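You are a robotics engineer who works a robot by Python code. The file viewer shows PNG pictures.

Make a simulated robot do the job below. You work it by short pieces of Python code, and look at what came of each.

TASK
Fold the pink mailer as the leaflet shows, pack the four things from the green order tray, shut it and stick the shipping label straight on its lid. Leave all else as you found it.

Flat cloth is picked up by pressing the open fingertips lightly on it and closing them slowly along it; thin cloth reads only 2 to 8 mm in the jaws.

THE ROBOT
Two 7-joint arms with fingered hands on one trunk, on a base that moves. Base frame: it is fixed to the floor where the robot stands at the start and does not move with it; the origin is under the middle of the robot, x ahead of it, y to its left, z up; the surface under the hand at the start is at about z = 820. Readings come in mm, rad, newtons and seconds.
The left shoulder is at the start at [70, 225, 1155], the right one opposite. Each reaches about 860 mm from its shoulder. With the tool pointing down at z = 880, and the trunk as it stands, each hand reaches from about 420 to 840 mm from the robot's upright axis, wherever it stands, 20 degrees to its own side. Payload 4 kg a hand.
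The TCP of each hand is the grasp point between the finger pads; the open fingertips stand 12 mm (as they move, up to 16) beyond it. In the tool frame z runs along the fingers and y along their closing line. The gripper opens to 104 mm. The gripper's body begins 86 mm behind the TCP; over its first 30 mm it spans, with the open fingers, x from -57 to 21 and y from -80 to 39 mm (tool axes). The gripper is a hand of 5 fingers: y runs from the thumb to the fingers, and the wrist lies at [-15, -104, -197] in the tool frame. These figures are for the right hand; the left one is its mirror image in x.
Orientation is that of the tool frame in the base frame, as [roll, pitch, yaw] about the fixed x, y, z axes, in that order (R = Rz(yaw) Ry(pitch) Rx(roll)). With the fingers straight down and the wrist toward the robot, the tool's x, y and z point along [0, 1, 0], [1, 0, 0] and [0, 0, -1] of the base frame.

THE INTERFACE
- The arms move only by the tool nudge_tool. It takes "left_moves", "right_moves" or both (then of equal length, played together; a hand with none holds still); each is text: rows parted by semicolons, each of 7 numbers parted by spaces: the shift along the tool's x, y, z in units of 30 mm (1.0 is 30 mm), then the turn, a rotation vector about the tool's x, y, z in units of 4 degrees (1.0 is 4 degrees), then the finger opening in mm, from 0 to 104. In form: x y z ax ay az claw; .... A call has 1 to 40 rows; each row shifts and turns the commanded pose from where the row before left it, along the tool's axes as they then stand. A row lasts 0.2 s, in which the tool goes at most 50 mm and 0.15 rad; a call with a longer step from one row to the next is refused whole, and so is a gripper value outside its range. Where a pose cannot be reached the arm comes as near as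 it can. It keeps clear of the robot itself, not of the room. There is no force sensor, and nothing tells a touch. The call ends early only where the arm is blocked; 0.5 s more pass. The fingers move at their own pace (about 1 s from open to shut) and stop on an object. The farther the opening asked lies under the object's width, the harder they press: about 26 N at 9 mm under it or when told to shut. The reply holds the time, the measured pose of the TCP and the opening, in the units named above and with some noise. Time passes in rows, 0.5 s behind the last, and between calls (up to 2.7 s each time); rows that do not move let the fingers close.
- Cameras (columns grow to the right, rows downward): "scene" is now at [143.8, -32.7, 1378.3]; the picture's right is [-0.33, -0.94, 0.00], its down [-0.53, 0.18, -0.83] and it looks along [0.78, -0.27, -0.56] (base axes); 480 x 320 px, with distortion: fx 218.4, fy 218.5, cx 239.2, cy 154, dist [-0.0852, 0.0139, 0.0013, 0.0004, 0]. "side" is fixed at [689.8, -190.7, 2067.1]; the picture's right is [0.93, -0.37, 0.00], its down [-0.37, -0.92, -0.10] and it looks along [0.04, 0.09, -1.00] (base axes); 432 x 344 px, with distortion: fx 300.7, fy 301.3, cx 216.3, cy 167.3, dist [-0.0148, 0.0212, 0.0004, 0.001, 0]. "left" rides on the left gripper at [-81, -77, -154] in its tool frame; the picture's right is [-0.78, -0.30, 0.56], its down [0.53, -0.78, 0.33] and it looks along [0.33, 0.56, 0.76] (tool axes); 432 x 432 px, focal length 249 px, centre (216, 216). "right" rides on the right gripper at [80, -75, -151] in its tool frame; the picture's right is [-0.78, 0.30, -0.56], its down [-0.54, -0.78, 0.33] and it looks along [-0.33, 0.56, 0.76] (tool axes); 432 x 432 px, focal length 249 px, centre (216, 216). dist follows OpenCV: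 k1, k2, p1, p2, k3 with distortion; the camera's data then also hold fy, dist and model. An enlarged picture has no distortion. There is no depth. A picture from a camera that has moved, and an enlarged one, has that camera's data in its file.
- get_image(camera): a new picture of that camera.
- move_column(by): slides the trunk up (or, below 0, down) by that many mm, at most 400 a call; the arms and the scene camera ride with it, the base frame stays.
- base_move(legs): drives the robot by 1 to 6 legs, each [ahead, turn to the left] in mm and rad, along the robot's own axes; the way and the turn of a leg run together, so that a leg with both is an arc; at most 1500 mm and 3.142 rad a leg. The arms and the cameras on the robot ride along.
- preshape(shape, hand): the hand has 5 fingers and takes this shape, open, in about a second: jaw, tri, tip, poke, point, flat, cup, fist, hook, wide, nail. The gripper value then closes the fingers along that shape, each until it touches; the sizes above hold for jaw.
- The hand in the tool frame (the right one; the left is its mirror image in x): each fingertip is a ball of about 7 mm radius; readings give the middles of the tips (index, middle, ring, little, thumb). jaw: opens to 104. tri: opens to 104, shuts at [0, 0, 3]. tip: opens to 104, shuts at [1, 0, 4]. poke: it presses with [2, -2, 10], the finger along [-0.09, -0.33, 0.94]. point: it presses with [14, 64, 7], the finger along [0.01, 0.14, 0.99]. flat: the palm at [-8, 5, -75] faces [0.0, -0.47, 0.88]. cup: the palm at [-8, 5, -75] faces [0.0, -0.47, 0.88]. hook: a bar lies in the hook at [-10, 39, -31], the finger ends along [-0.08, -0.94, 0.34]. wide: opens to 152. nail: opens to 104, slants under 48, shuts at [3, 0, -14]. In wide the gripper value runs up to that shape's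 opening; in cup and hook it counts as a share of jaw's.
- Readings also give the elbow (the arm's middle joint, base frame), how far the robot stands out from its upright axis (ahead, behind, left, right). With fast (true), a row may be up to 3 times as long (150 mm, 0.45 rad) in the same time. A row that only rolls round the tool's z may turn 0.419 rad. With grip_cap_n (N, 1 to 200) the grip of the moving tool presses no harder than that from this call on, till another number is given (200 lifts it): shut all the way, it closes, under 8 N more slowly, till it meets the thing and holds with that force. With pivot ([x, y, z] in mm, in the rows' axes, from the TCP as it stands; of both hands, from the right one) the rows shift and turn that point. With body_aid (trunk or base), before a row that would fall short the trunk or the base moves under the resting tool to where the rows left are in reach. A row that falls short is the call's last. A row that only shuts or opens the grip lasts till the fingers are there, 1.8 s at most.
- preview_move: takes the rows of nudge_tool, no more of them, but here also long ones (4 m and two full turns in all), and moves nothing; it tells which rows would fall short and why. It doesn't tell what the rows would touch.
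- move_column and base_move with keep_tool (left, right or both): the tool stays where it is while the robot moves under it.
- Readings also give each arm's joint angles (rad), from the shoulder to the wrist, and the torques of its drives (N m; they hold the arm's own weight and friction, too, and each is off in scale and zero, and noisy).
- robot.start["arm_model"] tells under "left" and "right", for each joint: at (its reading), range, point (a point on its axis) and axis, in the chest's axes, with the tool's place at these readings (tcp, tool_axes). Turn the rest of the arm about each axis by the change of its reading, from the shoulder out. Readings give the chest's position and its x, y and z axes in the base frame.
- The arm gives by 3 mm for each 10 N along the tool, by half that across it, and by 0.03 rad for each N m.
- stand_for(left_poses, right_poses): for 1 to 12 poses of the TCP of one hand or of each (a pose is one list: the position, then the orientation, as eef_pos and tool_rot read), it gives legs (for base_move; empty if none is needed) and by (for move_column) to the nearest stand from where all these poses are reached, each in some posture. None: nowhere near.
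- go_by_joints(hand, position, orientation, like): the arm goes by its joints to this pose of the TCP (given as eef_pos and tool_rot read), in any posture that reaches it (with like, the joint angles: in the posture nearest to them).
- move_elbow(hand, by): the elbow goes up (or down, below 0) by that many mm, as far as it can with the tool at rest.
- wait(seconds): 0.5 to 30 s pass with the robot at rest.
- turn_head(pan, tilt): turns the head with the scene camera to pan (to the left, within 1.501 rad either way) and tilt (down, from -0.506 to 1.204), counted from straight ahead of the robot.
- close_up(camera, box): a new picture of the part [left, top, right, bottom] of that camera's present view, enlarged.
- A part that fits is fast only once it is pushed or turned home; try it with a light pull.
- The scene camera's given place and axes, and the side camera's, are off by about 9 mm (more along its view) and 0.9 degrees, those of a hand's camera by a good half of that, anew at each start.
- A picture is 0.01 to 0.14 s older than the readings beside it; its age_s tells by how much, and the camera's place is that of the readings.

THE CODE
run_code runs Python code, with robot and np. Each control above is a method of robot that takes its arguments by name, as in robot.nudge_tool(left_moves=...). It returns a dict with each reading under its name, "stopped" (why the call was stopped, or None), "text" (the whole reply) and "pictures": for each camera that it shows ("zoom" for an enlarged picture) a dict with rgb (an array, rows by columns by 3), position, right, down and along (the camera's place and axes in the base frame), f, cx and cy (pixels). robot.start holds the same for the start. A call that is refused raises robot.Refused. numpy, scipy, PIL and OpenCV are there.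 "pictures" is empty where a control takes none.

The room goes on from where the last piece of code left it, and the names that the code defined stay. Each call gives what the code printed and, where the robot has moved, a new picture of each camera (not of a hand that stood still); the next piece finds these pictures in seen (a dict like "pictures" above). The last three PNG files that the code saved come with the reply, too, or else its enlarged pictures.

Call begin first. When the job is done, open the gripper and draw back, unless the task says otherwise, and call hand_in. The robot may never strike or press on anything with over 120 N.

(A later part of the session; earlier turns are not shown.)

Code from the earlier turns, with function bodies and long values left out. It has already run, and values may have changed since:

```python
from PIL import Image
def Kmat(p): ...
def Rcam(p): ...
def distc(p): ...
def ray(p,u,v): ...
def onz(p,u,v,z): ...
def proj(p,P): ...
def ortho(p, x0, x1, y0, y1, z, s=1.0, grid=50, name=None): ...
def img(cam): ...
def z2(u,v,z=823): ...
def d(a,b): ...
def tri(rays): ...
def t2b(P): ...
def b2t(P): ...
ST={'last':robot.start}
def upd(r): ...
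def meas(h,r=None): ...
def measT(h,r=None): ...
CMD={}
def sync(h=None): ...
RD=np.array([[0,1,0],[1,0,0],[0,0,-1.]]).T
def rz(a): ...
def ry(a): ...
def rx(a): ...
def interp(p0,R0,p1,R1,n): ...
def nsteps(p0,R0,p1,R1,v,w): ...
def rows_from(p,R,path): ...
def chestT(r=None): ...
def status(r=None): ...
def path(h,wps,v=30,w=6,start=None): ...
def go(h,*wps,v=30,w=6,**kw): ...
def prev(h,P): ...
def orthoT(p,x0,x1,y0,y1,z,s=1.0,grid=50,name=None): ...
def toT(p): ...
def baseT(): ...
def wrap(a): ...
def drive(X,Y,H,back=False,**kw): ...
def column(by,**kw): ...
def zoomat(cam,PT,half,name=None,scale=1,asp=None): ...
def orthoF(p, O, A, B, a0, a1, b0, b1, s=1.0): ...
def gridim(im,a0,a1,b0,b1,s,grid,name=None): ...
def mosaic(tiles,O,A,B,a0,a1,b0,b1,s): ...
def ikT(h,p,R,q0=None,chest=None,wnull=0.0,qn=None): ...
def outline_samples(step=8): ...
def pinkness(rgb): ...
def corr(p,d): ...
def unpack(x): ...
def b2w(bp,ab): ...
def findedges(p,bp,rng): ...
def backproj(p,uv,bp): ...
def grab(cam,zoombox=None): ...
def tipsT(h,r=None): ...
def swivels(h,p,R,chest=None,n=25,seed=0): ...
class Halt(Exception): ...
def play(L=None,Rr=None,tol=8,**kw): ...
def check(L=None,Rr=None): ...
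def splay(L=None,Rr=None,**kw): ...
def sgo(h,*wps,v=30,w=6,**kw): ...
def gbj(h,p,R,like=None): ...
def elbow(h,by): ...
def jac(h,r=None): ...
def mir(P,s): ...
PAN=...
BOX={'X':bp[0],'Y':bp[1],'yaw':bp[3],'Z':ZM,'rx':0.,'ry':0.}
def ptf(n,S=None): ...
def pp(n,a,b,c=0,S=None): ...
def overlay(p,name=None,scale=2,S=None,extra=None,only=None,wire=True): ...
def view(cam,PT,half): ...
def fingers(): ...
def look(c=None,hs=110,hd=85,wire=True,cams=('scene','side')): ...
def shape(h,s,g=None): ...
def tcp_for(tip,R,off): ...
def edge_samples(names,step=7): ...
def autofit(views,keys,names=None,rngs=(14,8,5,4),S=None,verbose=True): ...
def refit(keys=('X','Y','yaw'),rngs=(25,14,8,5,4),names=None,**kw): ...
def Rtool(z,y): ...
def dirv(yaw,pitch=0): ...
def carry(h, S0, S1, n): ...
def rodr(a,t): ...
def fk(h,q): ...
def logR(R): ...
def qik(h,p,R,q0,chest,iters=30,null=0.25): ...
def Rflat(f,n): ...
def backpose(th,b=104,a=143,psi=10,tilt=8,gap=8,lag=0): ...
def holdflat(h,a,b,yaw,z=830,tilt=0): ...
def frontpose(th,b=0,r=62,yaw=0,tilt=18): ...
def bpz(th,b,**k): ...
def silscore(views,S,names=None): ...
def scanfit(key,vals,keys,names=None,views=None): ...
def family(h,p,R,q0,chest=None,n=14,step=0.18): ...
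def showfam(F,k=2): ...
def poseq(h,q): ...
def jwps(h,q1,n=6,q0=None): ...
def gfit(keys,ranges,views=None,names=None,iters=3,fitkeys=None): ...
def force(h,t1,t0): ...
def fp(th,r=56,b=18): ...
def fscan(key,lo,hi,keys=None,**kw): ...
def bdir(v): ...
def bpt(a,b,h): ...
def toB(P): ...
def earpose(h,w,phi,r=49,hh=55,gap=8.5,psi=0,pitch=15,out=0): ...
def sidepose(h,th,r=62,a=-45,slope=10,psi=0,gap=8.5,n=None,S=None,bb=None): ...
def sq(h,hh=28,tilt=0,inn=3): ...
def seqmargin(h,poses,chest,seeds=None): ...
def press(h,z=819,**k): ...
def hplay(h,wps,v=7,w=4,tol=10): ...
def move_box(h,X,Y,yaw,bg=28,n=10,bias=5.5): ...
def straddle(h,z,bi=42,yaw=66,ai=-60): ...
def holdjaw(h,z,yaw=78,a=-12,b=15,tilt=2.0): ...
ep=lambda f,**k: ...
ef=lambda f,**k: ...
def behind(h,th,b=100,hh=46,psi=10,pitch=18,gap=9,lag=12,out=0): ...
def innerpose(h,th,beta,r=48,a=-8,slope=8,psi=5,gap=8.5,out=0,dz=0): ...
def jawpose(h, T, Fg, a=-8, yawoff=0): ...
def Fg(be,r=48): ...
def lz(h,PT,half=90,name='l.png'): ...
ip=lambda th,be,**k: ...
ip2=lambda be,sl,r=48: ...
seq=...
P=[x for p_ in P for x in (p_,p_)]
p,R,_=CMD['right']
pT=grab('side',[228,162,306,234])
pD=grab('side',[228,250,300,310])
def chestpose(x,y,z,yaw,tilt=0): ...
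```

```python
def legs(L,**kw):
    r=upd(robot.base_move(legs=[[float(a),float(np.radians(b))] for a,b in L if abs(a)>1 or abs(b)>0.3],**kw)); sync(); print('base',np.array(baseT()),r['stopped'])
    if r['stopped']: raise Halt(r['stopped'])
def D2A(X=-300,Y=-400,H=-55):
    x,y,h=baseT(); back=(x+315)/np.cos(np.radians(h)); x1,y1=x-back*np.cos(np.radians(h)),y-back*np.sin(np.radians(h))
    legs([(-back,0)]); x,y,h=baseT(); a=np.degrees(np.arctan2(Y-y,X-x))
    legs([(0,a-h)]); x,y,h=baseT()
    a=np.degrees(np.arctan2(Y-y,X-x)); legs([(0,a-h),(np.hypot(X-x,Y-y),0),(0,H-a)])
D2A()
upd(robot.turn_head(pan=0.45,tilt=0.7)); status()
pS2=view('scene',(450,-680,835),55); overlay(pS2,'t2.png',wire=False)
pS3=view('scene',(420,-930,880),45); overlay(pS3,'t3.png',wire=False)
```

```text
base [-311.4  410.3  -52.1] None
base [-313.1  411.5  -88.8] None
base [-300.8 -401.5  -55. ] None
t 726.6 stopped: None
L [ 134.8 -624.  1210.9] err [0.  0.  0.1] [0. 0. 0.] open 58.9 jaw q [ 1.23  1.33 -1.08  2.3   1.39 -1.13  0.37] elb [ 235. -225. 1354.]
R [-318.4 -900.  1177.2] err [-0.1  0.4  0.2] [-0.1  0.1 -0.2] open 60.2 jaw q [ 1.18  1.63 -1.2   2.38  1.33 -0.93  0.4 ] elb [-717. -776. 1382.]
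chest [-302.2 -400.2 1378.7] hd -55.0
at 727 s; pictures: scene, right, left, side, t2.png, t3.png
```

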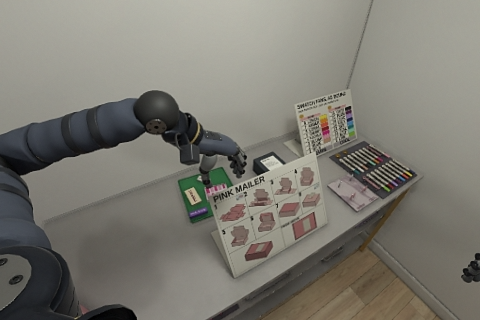

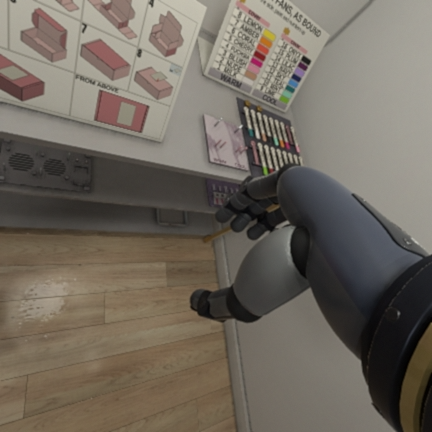

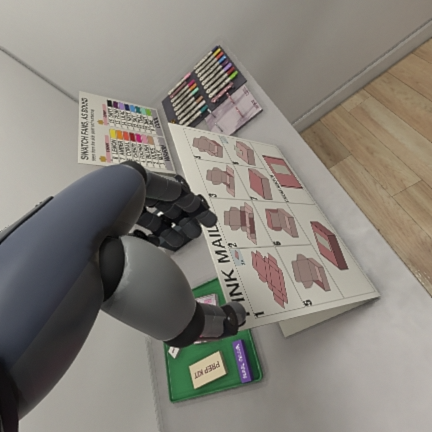

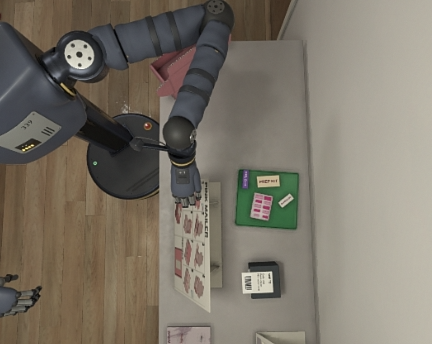

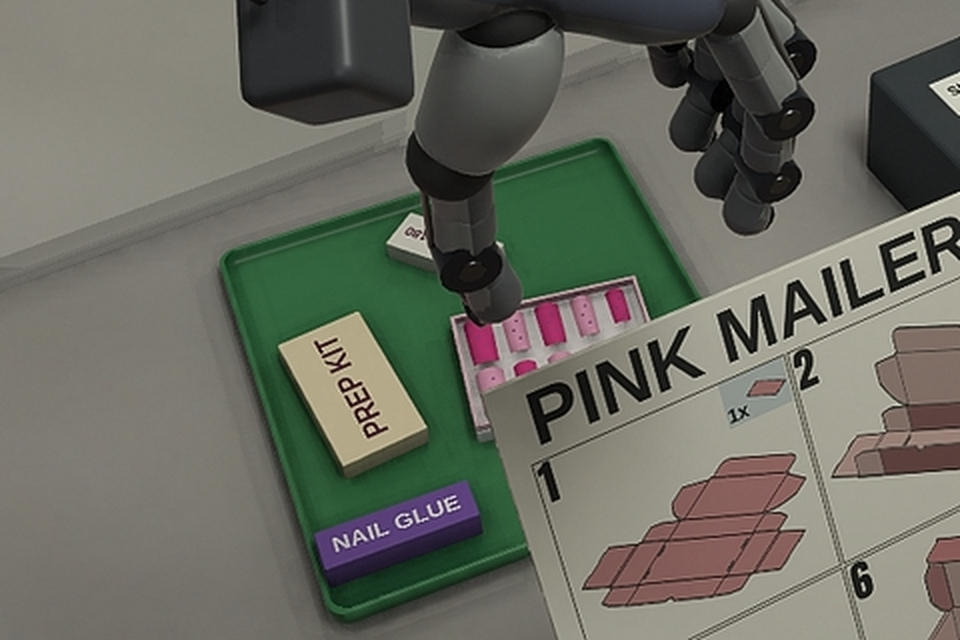

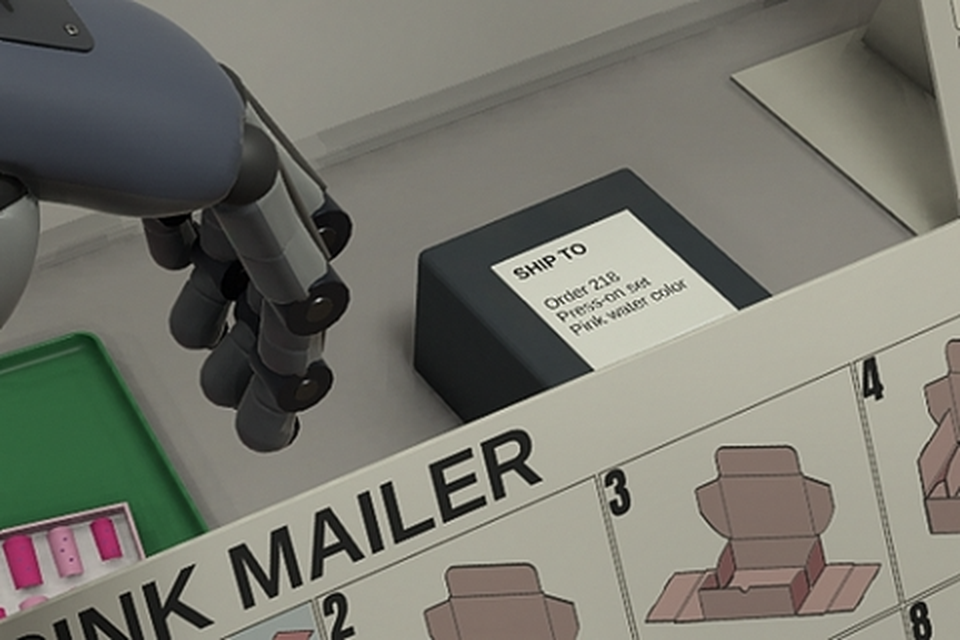

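```python
import inspect
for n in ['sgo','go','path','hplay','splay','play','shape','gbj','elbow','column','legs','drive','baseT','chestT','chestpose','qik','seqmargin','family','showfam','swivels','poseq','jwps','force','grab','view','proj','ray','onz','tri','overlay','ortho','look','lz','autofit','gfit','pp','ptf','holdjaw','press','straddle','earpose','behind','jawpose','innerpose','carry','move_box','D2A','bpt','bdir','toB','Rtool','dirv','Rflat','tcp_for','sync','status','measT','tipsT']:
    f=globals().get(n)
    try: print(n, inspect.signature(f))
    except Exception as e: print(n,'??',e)
status()
print(BOX)
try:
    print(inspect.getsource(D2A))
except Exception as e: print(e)
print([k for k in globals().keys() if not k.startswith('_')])
```

```text
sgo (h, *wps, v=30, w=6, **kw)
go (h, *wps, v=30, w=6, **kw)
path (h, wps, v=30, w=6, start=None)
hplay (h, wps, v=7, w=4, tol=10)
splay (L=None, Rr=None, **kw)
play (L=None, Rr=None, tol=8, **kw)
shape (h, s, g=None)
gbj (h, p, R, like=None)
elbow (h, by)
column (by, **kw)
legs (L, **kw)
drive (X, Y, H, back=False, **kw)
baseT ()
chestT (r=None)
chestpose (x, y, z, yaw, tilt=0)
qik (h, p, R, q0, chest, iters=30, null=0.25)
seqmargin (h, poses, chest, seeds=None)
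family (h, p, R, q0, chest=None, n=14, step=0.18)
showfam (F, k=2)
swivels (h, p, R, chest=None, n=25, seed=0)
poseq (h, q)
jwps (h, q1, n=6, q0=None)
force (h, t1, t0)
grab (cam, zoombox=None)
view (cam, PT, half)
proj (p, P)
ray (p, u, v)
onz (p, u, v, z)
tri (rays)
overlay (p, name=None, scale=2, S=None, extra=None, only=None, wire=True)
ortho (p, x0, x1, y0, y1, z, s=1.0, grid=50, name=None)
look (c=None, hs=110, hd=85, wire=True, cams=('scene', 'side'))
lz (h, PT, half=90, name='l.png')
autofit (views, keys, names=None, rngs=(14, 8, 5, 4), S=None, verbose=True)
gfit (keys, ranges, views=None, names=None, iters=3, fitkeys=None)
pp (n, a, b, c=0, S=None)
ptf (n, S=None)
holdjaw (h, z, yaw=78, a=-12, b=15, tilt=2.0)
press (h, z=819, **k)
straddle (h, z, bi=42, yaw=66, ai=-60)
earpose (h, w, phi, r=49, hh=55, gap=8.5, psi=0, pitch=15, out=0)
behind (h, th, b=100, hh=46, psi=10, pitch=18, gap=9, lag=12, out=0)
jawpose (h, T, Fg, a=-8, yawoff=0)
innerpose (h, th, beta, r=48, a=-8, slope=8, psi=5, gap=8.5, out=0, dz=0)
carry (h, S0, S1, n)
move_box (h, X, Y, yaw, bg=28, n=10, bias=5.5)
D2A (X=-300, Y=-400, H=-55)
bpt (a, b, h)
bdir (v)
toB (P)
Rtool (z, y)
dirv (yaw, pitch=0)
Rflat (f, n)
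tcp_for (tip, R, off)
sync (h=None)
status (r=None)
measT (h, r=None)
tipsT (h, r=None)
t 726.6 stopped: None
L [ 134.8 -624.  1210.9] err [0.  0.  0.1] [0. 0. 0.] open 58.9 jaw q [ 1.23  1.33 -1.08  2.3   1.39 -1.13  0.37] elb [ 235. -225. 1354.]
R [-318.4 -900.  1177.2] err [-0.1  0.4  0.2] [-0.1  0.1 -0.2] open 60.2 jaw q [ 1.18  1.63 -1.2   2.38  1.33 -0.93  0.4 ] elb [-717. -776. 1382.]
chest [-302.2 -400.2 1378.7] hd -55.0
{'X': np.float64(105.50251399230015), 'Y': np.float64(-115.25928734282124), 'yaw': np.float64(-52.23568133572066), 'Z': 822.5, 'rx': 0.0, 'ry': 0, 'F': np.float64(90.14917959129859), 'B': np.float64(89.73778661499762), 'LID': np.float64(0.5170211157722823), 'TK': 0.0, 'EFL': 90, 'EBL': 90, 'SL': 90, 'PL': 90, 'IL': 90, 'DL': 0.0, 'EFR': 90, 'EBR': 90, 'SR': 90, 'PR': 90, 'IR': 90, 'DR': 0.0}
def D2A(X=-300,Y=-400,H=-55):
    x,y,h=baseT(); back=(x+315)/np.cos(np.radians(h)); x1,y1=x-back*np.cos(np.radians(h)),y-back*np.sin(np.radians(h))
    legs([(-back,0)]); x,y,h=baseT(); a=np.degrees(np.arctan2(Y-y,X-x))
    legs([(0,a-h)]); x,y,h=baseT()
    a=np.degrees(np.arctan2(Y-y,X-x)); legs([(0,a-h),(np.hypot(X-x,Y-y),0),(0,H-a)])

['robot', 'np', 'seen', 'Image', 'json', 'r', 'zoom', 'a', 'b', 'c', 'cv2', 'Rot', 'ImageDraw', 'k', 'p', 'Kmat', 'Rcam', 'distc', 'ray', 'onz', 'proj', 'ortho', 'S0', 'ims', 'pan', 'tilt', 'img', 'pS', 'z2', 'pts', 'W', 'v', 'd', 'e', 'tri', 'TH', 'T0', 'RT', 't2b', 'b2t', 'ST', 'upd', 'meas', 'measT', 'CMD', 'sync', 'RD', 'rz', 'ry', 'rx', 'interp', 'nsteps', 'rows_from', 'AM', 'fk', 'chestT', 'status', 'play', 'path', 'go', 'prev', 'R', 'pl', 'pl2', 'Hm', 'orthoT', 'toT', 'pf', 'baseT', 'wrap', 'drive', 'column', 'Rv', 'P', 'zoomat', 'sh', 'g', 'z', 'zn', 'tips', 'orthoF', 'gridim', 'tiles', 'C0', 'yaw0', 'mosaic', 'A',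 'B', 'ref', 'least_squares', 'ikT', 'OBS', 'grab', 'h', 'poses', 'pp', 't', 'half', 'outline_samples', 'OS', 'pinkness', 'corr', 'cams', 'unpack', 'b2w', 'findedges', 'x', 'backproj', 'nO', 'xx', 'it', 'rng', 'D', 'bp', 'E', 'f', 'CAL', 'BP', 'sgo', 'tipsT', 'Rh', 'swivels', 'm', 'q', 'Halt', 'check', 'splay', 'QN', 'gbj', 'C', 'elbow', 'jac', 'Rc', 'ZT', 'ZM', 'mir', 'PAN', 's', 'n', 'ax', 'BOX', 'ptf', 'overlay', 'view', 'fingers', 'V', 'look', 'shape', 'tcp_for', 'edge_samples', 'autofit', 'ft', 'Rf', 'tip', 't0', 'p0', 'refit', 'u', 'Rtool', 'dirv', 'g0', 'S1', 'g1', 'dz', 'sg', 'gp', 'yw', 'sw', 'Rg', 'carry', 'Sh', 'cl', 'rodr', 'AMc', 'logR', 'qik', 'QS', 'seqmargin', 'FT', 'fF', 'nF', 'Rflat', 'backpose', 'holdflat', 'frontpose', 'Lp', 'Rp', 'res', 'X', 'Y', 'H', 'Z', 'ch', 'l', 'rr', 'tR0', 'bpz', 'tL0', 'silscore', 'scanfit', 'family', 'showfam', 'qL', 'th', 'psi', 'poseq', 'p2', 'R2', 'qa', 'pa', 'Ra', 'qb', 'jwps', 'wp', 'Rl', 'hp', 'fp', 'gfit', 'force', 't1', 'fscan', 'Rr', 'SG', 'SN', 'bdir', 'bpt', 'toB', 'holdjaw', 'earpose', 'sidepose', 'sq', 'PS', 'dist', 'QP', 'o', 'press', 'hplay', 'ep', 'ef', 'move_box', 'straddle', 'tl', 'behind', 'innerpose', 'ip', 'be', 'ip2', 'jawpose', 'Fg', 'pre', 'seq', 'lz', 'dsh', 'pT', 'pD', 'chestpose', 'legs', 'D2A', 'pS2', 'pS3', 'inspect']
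at 727 s; pictures: none, as the robot has not moved
```

```python
pa=view('side',[450,-670,830],45); Image.fromarray(pa['rgb']).resize((864,688),Image.LANCZOS).save('a.png')
pb=view('scene',[450,-670,830],45); Image.fromarray(pb['rgb']).resize((960,640),Image.LANCZOS).save('b.png')
pc=grab('left'); Image.fromarray(pc['rgb']).resize((864,864),Image.LANCZOS).save('c.png')
```

```text
at 727 s; pictures: a.png, b.png, c.png
```

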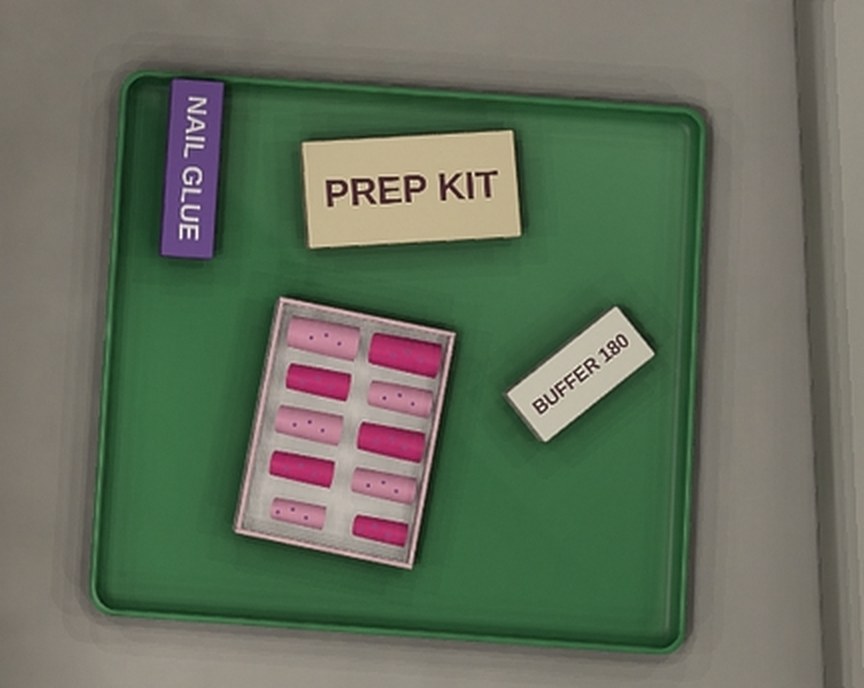

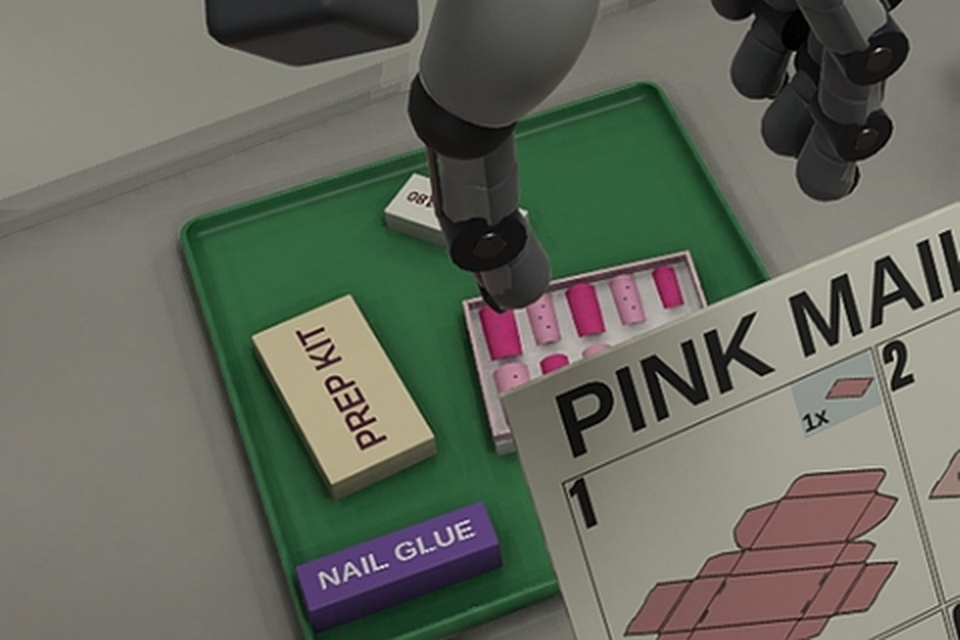

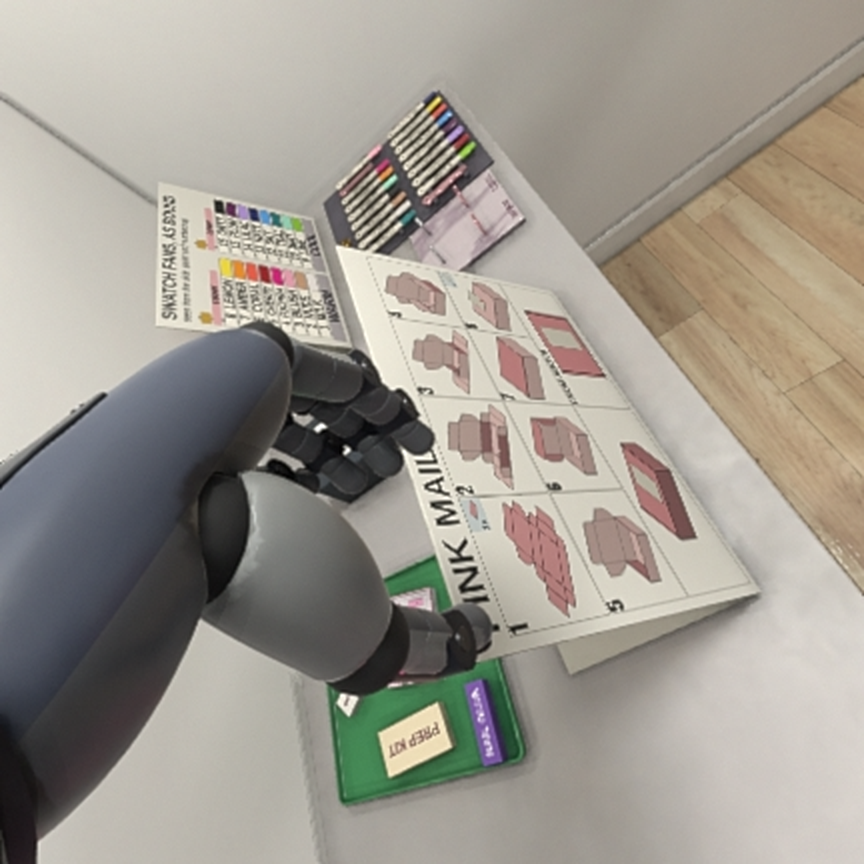

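```python
def T2(pa,ua,pb,ub,sa=2,sb=2):
    X,e=tri([ray(pa,ua[0]/sa-.5,ua[1]/sa-.5),ray(pb,ub[0]/sb-.5,ub[1]/sb-.5)]); return X,np.round(e,1)
for n,ua,ub in [('kit',(513,130),(252,335)),('kit',(521,236),(350,295)),('kit',(309,248),(436,440)),('kit',(302,142),(334,485)),
 ('glue',(224,81),(297,567)),('glue',(212,258),(484,503)),('glue',(161,256),(499,541)),('glue',(172,79),(309,610)),
 ('set',(455,332),(463,299)),('set',(412,568),(690,251)),('set',(281,297),(496,442)),('buf',(617,306),(415,173)),('buf',(504,393),(528,213))]:
    print(n,*T2(pa,ua,pb,ub))
print(pa['position'],pb['position'])
```

```text
kit [ 487.2 -578.4  832.4] [0.8 0.8]
kit [ 489.6 -623.5  830.6] [1.2 1.2]
kit [ 398.7 -627.3  829.3] [1. 1.]
kit [ 396.5 -582.4  831.1] [0.4 0.4]
glue [ 363.2 -556.1  835.7] [0.3 0.3]
glue [ 356.3 -631.3  834.2] [0.7 0.7]
glue [ 334.5 -629.6  837. ] [1.3 1.3]
glue [ 340.9 -554.3  837.4] [1. 1.]
set [ 458.9 -664.2  835.5] [1. 1.]
set [ 438.  -763.3  832.7] [1.1 1.1]
set [ 386.1 -648.3  828.8] [0.8 0.8]
buf [ 520.1 -661.2  859.3] [6.2 6.2]
buf [ 471.5 -695.7  860.5] [5.4 5.4]
[ 228.6 -660.4 2069.6] [-198.6 -488.  1586.1]
at 727 s; pictures: none, as the robot has not moved
```

```python
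LEAF=np.array([[211,y,1090] for y in np.arange(-606,-1030,-15)]+[[211+(280-211)*t,-606,1090-269*t] for t in np.linspace(0,1,15)]+[[211+(60-211)*t,-606,1090-264*t] for t in np.linspace(0,1,15)]+[[211+(280-211)*t,y,1090-269*t] for t in np.linspace(0,1,8) for y in np.arange(-630,-1030,-30)],float)
def lidpts(S=None):
    out=[]
    for n in ['LID','TK','DL','DR']:
        R,t=ptf(n,S); P=np.array([(a,b,0) for a,b in PAN[n][3]],float)@R.T+t
        for A_,B_ in zip(P,np.roll(P,-1,0)): out+=list(A_+np.linspace(0,1,8)[:,None]*(B_-A_))
    return np.array(out)
def segd(P,A,B):
    d=B-A; t=np.clip((P-A)@d/(d@d),0,1); return np.linalg.norm(P-A-t[:,None]*d,axis=1).min()
def armclear(pts,P): return min(segd(P,pts[1],pts[3]),segd(P,pts[3],pts[5]))
c,C=chestT(); q0=np.array([1.23,1.33,-1.08,2.3,1.39,-1.13,0.37])
picks={'set':([412,-707,830],-102),'kit':([443,-603,830],-88),'glue':([349,-593,830],-95),'buf':([515,-675,830],-53)}
for cz in (1120,1170,1220):
    ch=(np.array([c[0],c[1],cz]),C)
    for n,(p,yw) in picks.items():
        q,m,pts=qik('left',p,rz(yw)@RD,q0,ch,iters=50)
        print(cz,n,round(m,2),np.round(q,2),'elb',np.round(pts[3]),'wr',np.round(pts[5]),'leaf',round(armclear(pts,LEAF)),'lid',round(armclear(pts,lidpts())))
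print(np.round(pts))
```

```text
1120 set 0.79 [ 1.2  0.8 -1.1  0.8  1.8 -1.1 -1. ] elb [ 240. -378. 1043.] wr [ 448. -608. 1027.] leaf 161 lid 101
1120 kit 0.99 [ 1.1  1.1 -1.1  1.1  1.8 -1.  -0.8] elb [ 241. -273. 1052.] wr [ 454. -498. 1027.] leaf 236 lid 62
1120 glue 0.97 [ 1.   1.3 -1.1  1.5  1.8 -0.9 -0.7] elb [ 230. -218. 1071.] wr [ 373. -490. 1027.] leaf 183 lid 34
1120 buf 0.76 [ 1.2  0.9 -1.1  0.8  1.4 -0.9 -0.1] elb [ 243. -366. 1048.] wr [ 464. -583. 1027.] leaf 182 lid 99
1170 set 0.69 [ 1.1  0.8 -1.1  0.7  1.8 -1.1 -1.1] elb [ 232. -389. 1072.] wr [ 448. -608. 1027.] leaf 157 lid 121
1170 kit 1.0 [ 1.   1.1 -1.1  1.   1.9 -0.9 -0.9] elb [ 238. -282. 1083.] wr [ 454. -498. 1027.] leaf 235 lid 72
1170 glue 1.03 [ 0.9  1.3 -1.1  1.5  1.8 -0.8 -0.7] elb [ 230. -226. 1105.] wr [ 373. -490. 1027.] leaf 183 lid 48
1170 buf 0.66 [ 1.1  0.8 -1.1  0.7  1.4 -0.8 -0.2] elb [ 236. -378. 1078.] wr [ 464. -583. 1027.] leaf 178 lid 116
1220 set 0.53 [ 1.1  0.7 -1.   0.6  1.8 -1.1 -1.2] elb [ 220. -411. 1102.] wr [ 448. -608. 1027.] leaf 148 lid 144
1220 kit 0.89 [ 0.9  1.  -1.   0.9  1.9 -0.9 -1. ] elb [ 232. -297. 1109.] wr [ 454. -498. 1027.] leaf 233 lid 93
1220 glue 1.0 [ 0.8  1.2 -1.1  1.4  1.9 -0.7 -0.8] elb [ 228. -237. 1134.] wr [ 373. -490. 1027.] leaf 183 lid 74
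1220 buf 0.49 [ 1.1  0.7 -1.1  0.5  1.5 -0.7 -0.3] elb [ 224. -402. 1108.] wr [ 464. -583. 1027.] leaf 167 lid 141
[[-135. -369. 1220.]
 [ -78. -328. 1220.]
 [  14. -345. 1186.]
 [ 224. -402. 1108.]
 [ 309. -449. 1078.]
 [ 464. -583. 1027.]
 [ 484. -609.  983.]]
at 727 s; pictures: none, as the robot has not moved
```

```python
sync()
sgo('left',([300,-570,1215],rz(-90)@RD),([430,-590,1200],rz(-90)@RD,104),v=35)
status()
column(-140); status()
pl1=grab('left'); Image.fromarray(pl1['rgb']).resize((864,864),Image.LANCZOS).save('c.png')
```

```text
t 728.8 stopped: None
L [ 432.8 -591.7 1197.2] err [ 2.8 -1.7 -2.8] [ 0.1  0.1 -0.3] open 103.1 jaw q [ 1.23  1.22 -1.02  1.22  1.79 -1.24 -0.7 ] elb [ 243. -258. 1346.]
R [-316.9 -900.5 1177.1] err [ 1.5 -0.5 -0.1] [ 0.  0. -0.] open 60.2 jaw q [ 1.18  1.63 -1.21  2.38  1.32 -0.93  0.4 ] elb [-713. -779. 1387.]
chest [-300.7 -400.8 1380.6] hd -55.0
t 731.1 stopped: None
L [ 431.3 -589.7 1059. ] err [0. 0. 0.] [0. 0. 0.] open 98.2 jaw q [ 1.25  1.23 -1.05  1.22  1.8  -1.23 -0.7 ] elb [ 243. -254. 1206.]
R [-318.4 -899.1 1039.6] err [0. 0. 0.] [0. 0. 0.] open 60.2 jaw q [ 1.17  1.63 -1.19  2.38  1.33 -0.93  0.4 ] elb [-716. -776. 1245.]
chest [-303.1 -401.2 1238.8] hd -55.0
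at 731 s; pictures: scene, right, left, side, c.png
```

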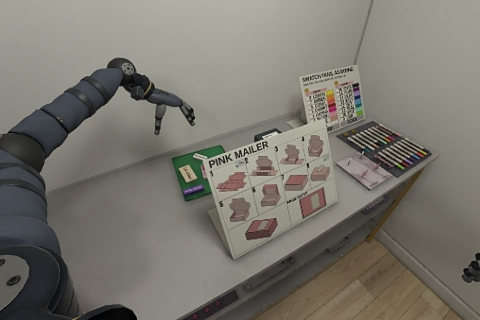

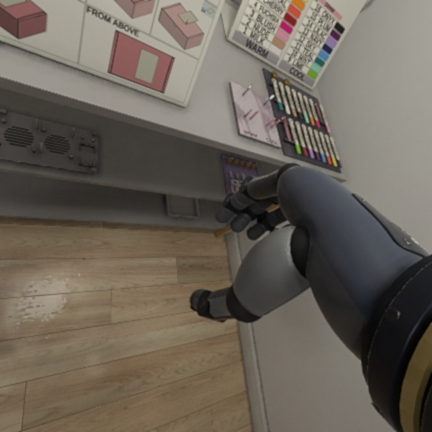

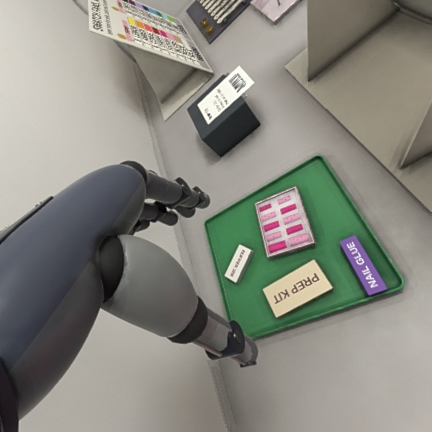

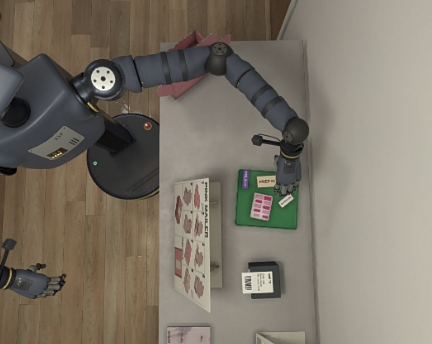

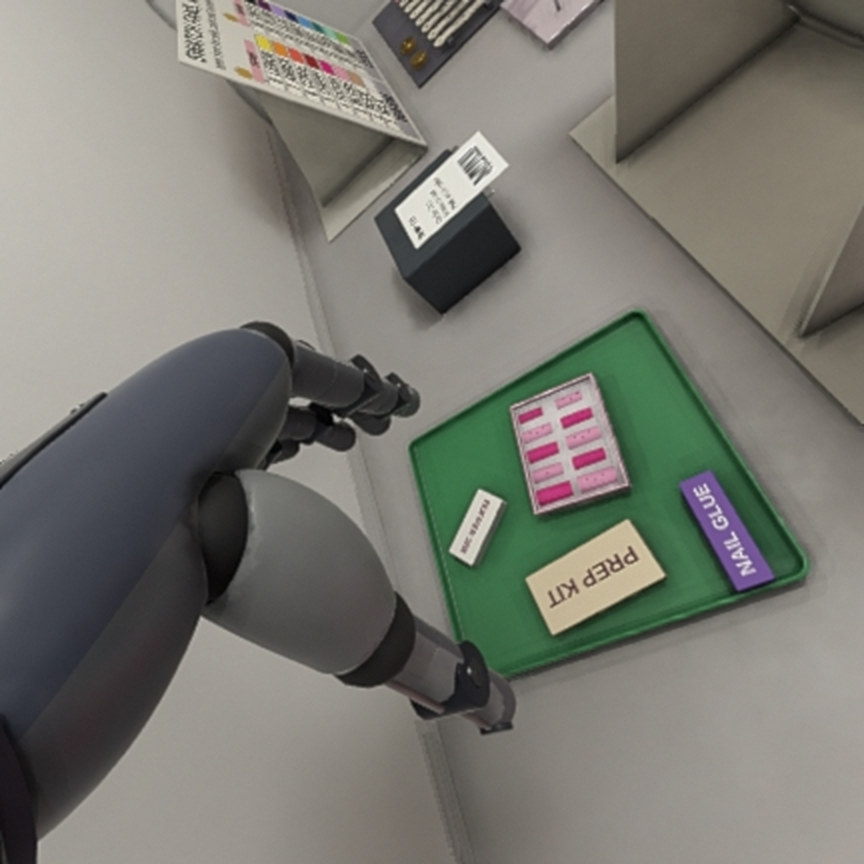

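```python
def sv(p,name,s=2): Image.fromarray(p['rgb']).resize((int(p['rgb'].shape[1]*s),int(p['rgb'].shape[0]*s)),Image.LANCZOS).save(name)
pl2=view('left',[430,-660,830],95); sv(pl2,'a.png')
plD=view('left',[410,-940,900],50); sv(plD,'b.png')
sgo('left',([500,-500,1040],rz(-75)@RD,104),([500,-470,960],rz(-75)@RD,104),v=30)
status()
pl3=view('left',[430,-660,830],95); sv(pl3,'c.png')
```

```text
t 733.0 stopped: None
L [ 501.1 -469.6  958.4] err [ 1.1  0.4 -1.6] [-0.   0.3  0.2] open 98.2 jaw q [ 0.93  1.37 -1.03  1.06  2.   -0.97 -0.87] elb [ 225. -205. 1196.]
R [-318.7 -899.7 1038.2] err [-0.2 -0.5 -1.4] [0. 0. 0.] open 60.2 jaw q [ 1.17  1.63 -1.19  2.38  1.33 -0.93  0.4 ] elb [-715. -778. 1244.]
chest [-302.6 -401.3 1238.8] hd -55.0
at 733 s; pictures: scene, left, side, a.png, b.png, c.png
```

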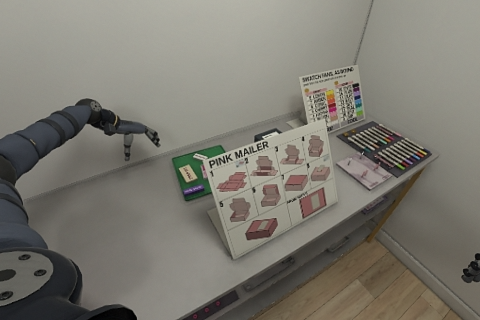

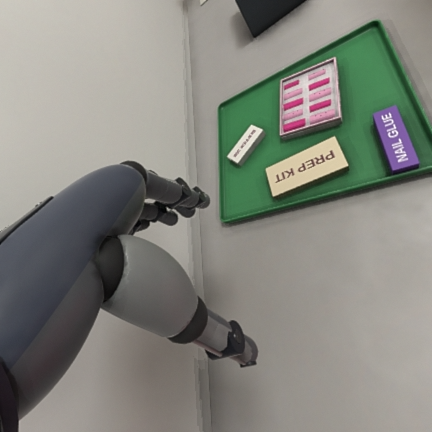

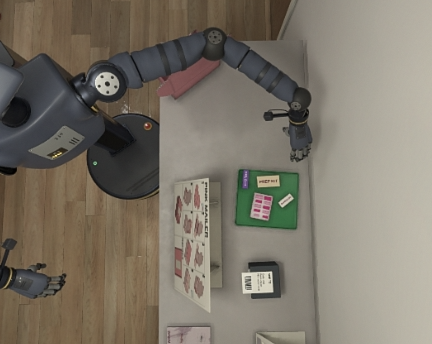

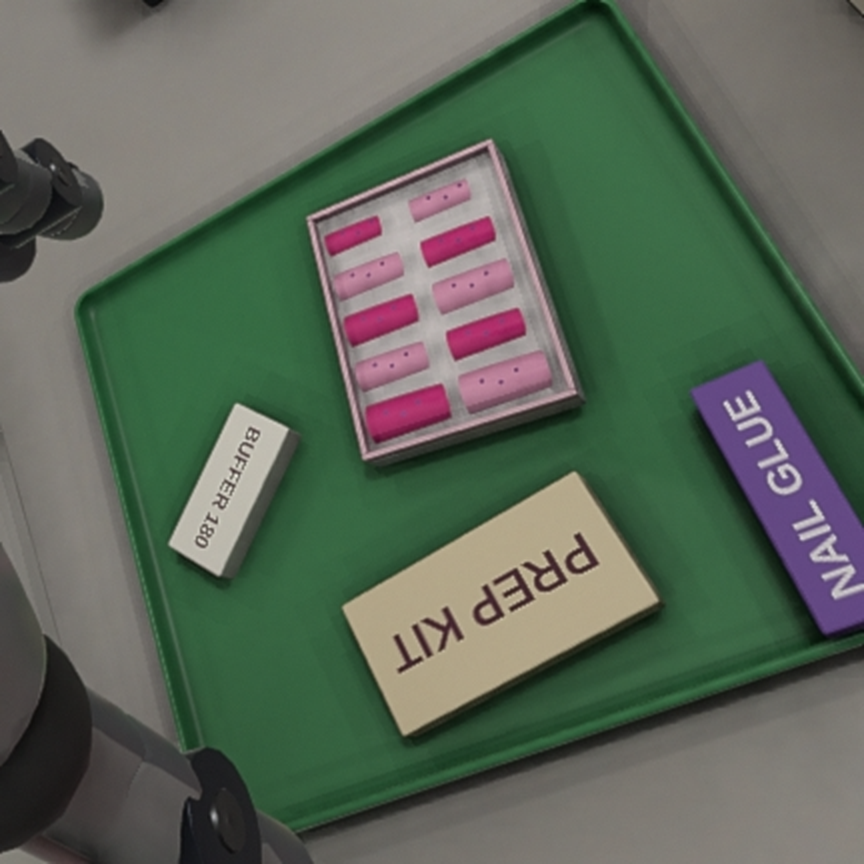

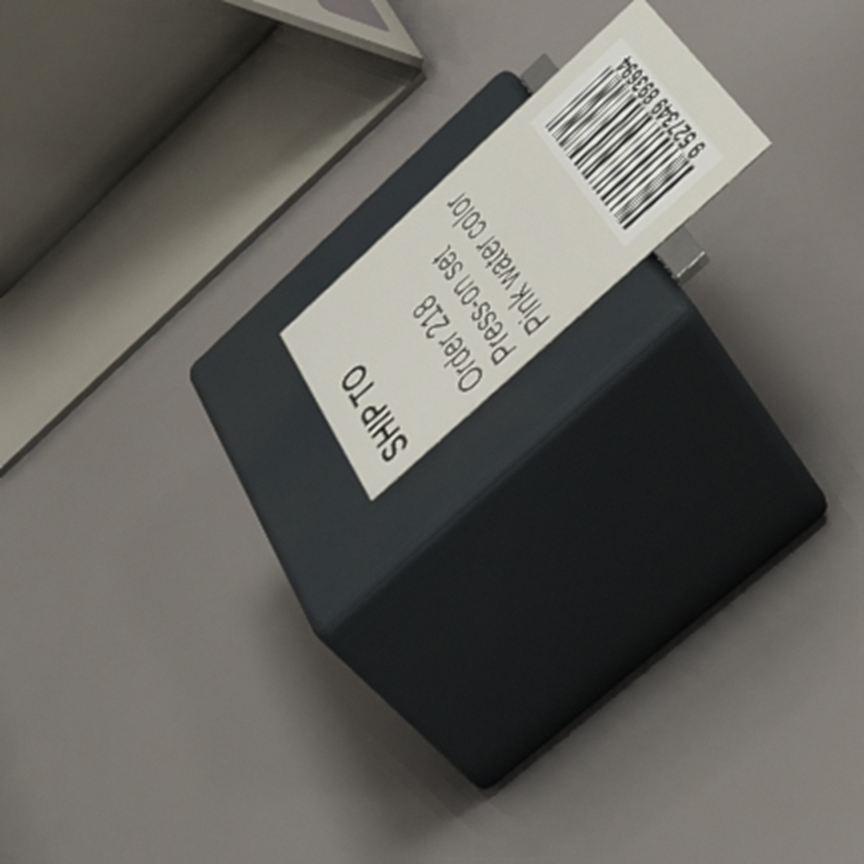

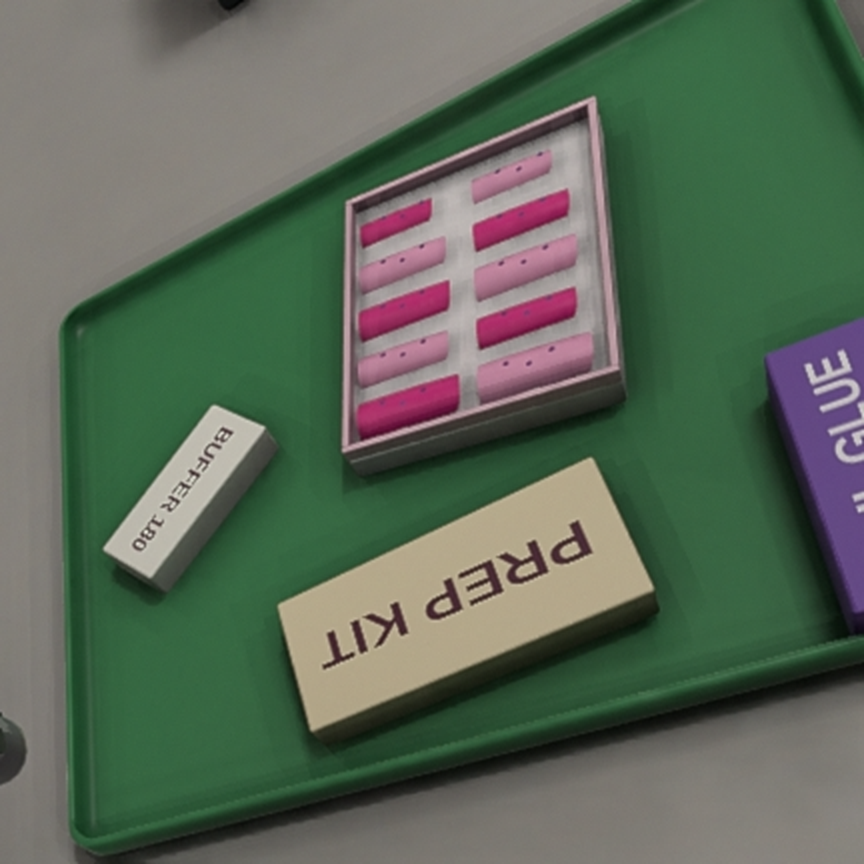

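```python
def TN(obs):
    X,e=tri([ray(p,u[0]/2-.5,u[1]/2-.5) for p,u in obs]); return X,np.round(e,1)
IT={}
D_={'kit':[((513,130),(406,735),(312,731)),((521,236),(342,607),(277,605)),((309,248),(577,472),(592,458)),((302,142),(659,602),(654,589))],
'set':[((455,332),(364,458),(342,451)),((412,568),(307,217),(347,202)),((235,531),(493,141),(596,97)),((281,297),(581,395),(620,368))],
'buf':[((617,306),(212,574),(155,579)),((654,354),(169,544),(104,550)),((545,441),(237,404),(214,405)),((504,393),(289,429),(266,427))]}
for n,L_ in D_.items():
    IT[n]=[]
    for a_,b_,c_ in L_:
        X,e=TN([(pa,a_),(pl2,b_),(pl3,c_)]); X2,e2=TN([(pl2,b_),(pl3,c_)]); print(n,X,e,X2,e2); IT[n].append(X)
    IT[n]=np.array(IT[n]); P=IT[n]; print(n,'centre',P.mean(0),'sides',np.linalg.norm(P-np.roll(P,-1,0),axis=1),'dir',np.degrees(np.arctan2(*(P[1]-P[2]+P[0]-P[3])[[1,0]])),np.degrees(np.arctan2(*(P[1]-P[0]+P[2]-P[3])[[1,0]])))
print('glue',TN([(pa,(212,258)),(pl2,(694,388)),(pl3,(767,357))]),TN([(pa,(161,256)),(pl2,(762,361))]),TN([(pa,(224,81)),(pl2,(828,635)),(pl3,(858,616))]))
# bottom corners heights
def hgt(p,u,top):
    o,d=ray(p,u[0]/2-.5,u[1]/2-.5); t=((top[:2]-o[:2])@d[:2])/(d[:2]@d[:2]); return (o+t*d)
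print(hgt(pl3,(322,744),IT['kit'][0]),hgt(pl3,(659,610),IT['kit'][3]),hgt(pl3,(357,475),IT['set'][0]),hgt(pl3,(626,398),IT['set'][3]),hgt(pl3,(166,593),IT['buf'][0]))
LAB=[]
for a_,b_ in [((176,259),(772,143)),((523,244),(372,500)),((537,484),(280,333)),((188,498),(643,-2))]:
    X,e=TN([(pD,a_),(plD,b_)]); LAB.append(X); print('label',X,e)
LAB=np.array(LAB); print(np.linalg.norm(LAB-np.roll(LAB,-1,0),axis=1))
```

```text
kit [ 484.8 -578.3  830.3] [2.7 2.5 1.8] [ 480.9 -575.   838. ] [0.4 0.4]
kit [ 487.2 -623.8  830.1] [2.2 2.2 1.8] [ 483.6 -619.5  837.6] [0.1 0.1]
kit [ 395.7 -626.9  831. ] [2.8 2.4 1.4] [ 394.2 -623.3  836.6] [0.5 0.5]
kit [ 393.8 -581.3  833.5] [2.8 2.2 1.3] [ 392.4 -578.5  838.8] [0.3 0.3]
kit centre [ 440.4 -602.6  831.2] sides [45.6 91.6 45.7 91.1] dir 1.9439779156498003 -87.28517429588273
set [ 456.5 -664.5  834. ] [2.4 1.9 1.4] [ 454.2 -661.2  838.7] [0.4 0.4]
set [ 435.2 -763.7  832.6] [2.4 1.5 1.7] [ 433.2 -759.4  836.8] [0. 0.]
set [ 360.8 -746.4  833. ] [2.5 2.1 1.5] [ 359.9 -741.   838.3] [0.3 0.3]
set [ 382.2 -647.4  834.6] [3.3 3.  1.5] [ 380.7 -642.9  840.8] [0.8 0.8]
set centre [ 408.7 -705.5  833.5] sides [101.5  76.4 101.3  76.3] dir -13.067425085454818 -102.18582676905281
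buf [ 527.7 -655.2  829.5] [1.7 1.4 3.1] [ 525.1 -652.9  833.2] [2.1 2.1]
buf [ 542.9 -675.5  829.1] [1.6 1.6 1.7] [ 538.9 -671.2  835.3] [0.1 0.1]
buf [ 494.3 -711.4  830. ] [2.1 1.9 1.8] [ 490.9 -706.2  836.3] [0. 0.]
buf [ 478.1 -690.6  830.8] [1.5 1.8 1.4] [ 475.5 -685.9  837. ] [0. 0.]
buf centre [ 510.7 -683.2  829.8] sides [25.4 60.4 26.4 60.9] dir 35.997993111461874 -52.6247103115456
glue (array([ 352.9, -630.7,  836.1]), array([3.3, 2.5, 1. ])) (array([ 332.6, -629.8,  829. ]), array([2.3, 2.3])) (array([ 360. , -554.8,  838.3]), array([3.3, 2.3, 1.2]))
[ 483.8 -578.8  822.6] [ 392.8 -581.3  823.8] [ 455.2 -664.8  821.9] [ 381.5 -647.3  823.5] [ 525.7 -656.2  819.2]
label [ 317.8 -952.5  890.3] [1.6 1.6]
label [ 433.8 -949.9  890.1] [1.4 1.4]
label [  436.  -1027.2   890.4] [1.2 1.2]
label [  320.  -1030.    889.1] [1.6 1.6]
[116.   77.3 116.   77.5]
at 733 s; pictures: none, as the robot has not moved
```

```python
BOARD=np.array([[60+151*t,y,826+264*t] for t in np.linspace(0,1,20) for y in np.arange(-606,-1030,-15)],float)
def evalpose(p,R,cz,q0=q0):
    ch=(np.array([c[0],c[1],cz]),C); q,m,pts=qik('left',p,R,q0,ch,iters=50); cam=np.array(p)+R@[-81,-77,-154]
    print(cz,round(m,2),np.round(q,2),'elb',np.round(pts[3]),'wr',np.round(pts[5]),'leaf',round(armclear(pts,BOARD)),'cam',np.round(cam),round(np.linalg.norm(BOARD-cam,axis=1).min()),'lid',round(armclear(pts,lidpts())))
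for cz in (1190,1240,1290):
    for z in (835,900):
        evalpose([407,-701,z],rz(-13)@RD,cz)
    evalpose([345,-589,835],rz(-15)@RD,cz)
pg=view('left',[250,-720,900],120); sv(pg,'a.png')
pg2=view('side',[250,-720,900],60); sv(pg2,'b.png')
```

```text
1190 0.81 [ 1.1  0.8 -1.3  1.3  0.7 -1.2  1.3] elb [ 234. -366. 1087.] wr [ 309. -663. 1032.] leaf 92 cam [ 314. -763.  989.] 140 lid 116
1190 0.7 [ 1.2  0.9 -1.3  1.4  0.7 -1.3  1.3] elb [ 244. -360. 1119.] wr [ 309. -663. 1097.] leaf 84 cam [ 314. -763. 1054.] 109 lid 118
1190 0.69 [ 0.9  1.2 -1.3  1.8  0.6 -1.2  1.5] elb [ 233. -248. 1112.] wr [ 248. -547. 1032.] leaf 84 cam [ 250. -647.  989.] 84 lid 65
1240 0.79 [ 1.   0.8 -1.3  1.2  0.6 -1.1  1.4] elb [ 224. -375. 1113.] wr [ 309. -663. 1032.] leaf 85 cam [ 314. -763.  989.] 140 lid 135
1240 0.78 [ 1.1  0.9 -1.3  1.3  0.7 -1.2  1.3] elb [ 237. -364. 1144.] wr [ 309. -663. 1097.] leaf 84 cam [ 314. -763. 1054.] 109 lid 139
1240 0.78 [ 0.8  1.1 -1.3  1.7  0.5 -1.1  1.6] elb [ 229. -257. 1140.] wr [ 248. -547. 1032.] leaf 84 cam [ 250. -647.  989.] 84 lid 90
1290 0.72 [ 0.9  0.7 -1.3  1.1  0.5 -1.   1.4] elb [ 211. -389. 1140.] wr [ 309. -663. 1032.] leaf 77 cam [ 314. -763.  989.] 140 lid 160
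1290 0.81 [ 1.   0.8 -1.3  1.2  0.6 -1.1  1.4] elb [ 227. -372. 1170.] wr [ 309. -663. 1097.] leaf 83 cam [ 314. -763. 1054.] 109 lid 165
1290 0.89 [ 0.7  1.1 -1.3  1.6  0.4 -1.1  1.6] elb [ 222. -268. 1165.] wr [ 248. -547. 1032.] leaf 84 cam [ 250. -647.  989.] 84 lid 116
at 733 s; pictures: a.png, b.png
```

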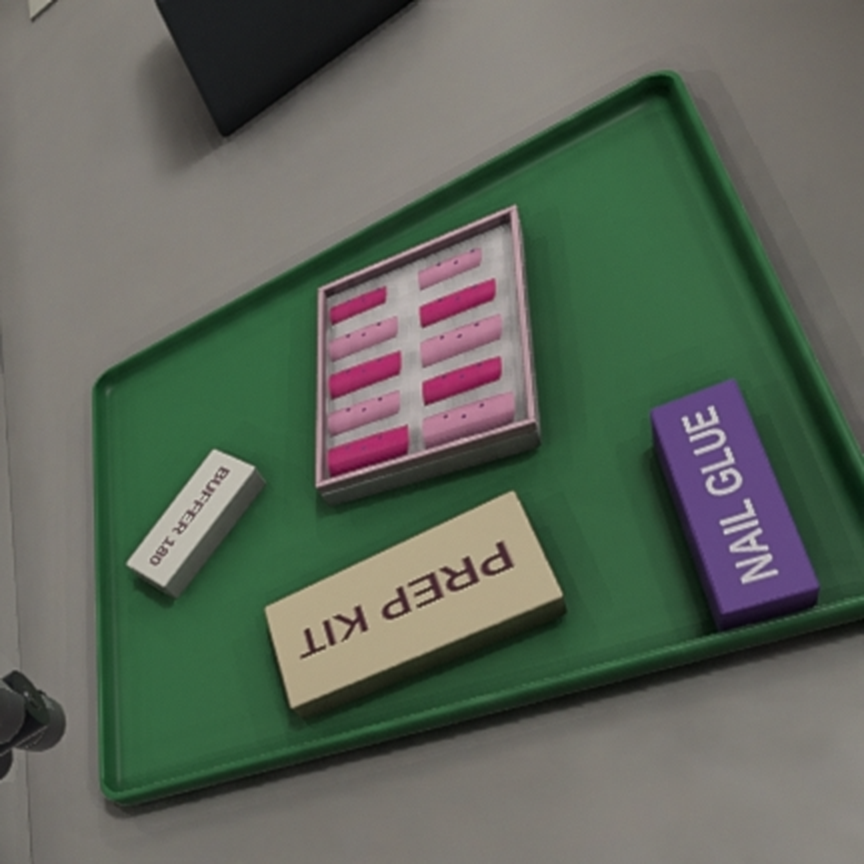

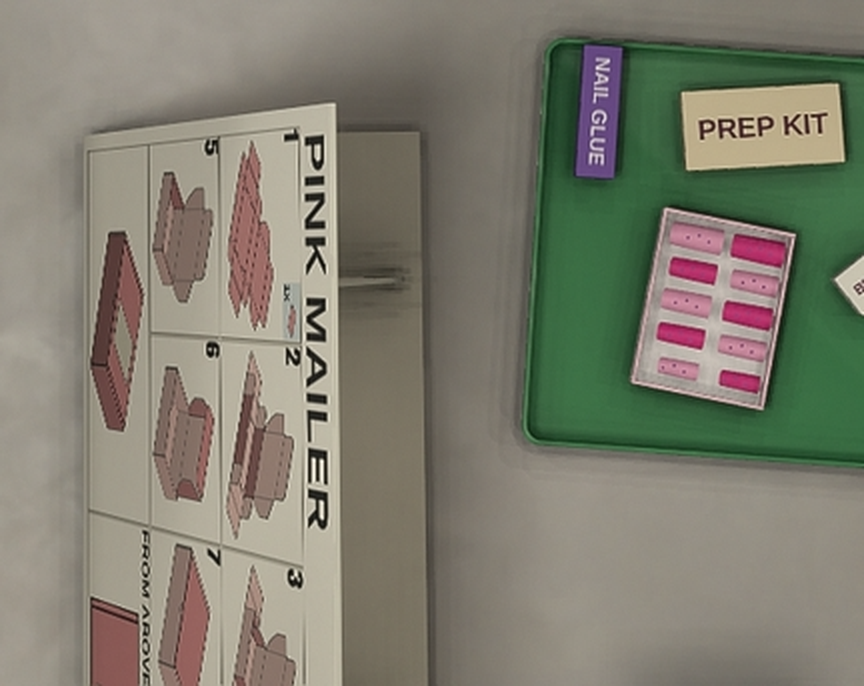

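```python
def armpts(h='left'):
    r=ST['last']; k=[k for k in r.keys() if 'joint' in k and h in k]; q=np.array(r[k[0]]); c_,C_=chestT(); return c_+fk(h,q)[2]@C_.T
def clr(h='left'):
    pts=armpts(h); print('clear: leaflet',round(armclear(pts,BOARD)),'lid',round(armclear(pts,lidpts())),'elb',np.round(pts[3]))
print([k for k in ST['last'].keys()])
clr()
sgo('left',([460,-560,930],rz(-13)@RD,94),v=25,w=6); status(); clr()
sgo('left',([425,-650,900],None),v=20); clr()
```

```text
['stopped', 'text', 'clock', 'left_eef_pos', 'left_tool_rot', 'left_opening', 'left_shape', 'left_fingertips', 'left_joint angles', 'left_joint torques', 'left_elbow', 'right_eef_pos', 'right_tool_rot', 'right_opening', 'right_shape', 'right_fingertips', 'right_joint angles', 'right_joint torques', 'right_elbow', "left joints allow a turn about the tool's z of", 'trunk travel left (down, up)', 'robot x, y, heading', 'stands out', 'chest position', 'chest axes', 'head pan, tilt', 'pictures']
clear: leaflet 358 lid 106 elb [ 225. -205. 1198.]
t 735.6 stopped: None
L [ 458.6 -562.   928.7] err [-1.4 -2.  -1.3] [-0.4 -0.1  0.2] open 95.5 jaw q [ 1.07  1.25 -1.26  1.52  0.82 -1.09  1.2 ] elb [ 240. -244. 1182.]
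R [-319.  -900.  1037.8] err [-0.5 -0.8 -1.8] [0. 0. 0.] open 60.2 jaw q [ 1.17  1.63 -1.18  2.38  1.35 -0.94  0.4 ] elb [-718. -780. 1243.]
chest [-301.6 -402.3 1236.3] hd -55.0
clear: leaflet 175 lid 108 elb [ 238. -244. 1183.]
clear: leaflet 112 lid 122 elb [ 242. -319. 1149.]
at 738 s; pictures: scene, left, side
```

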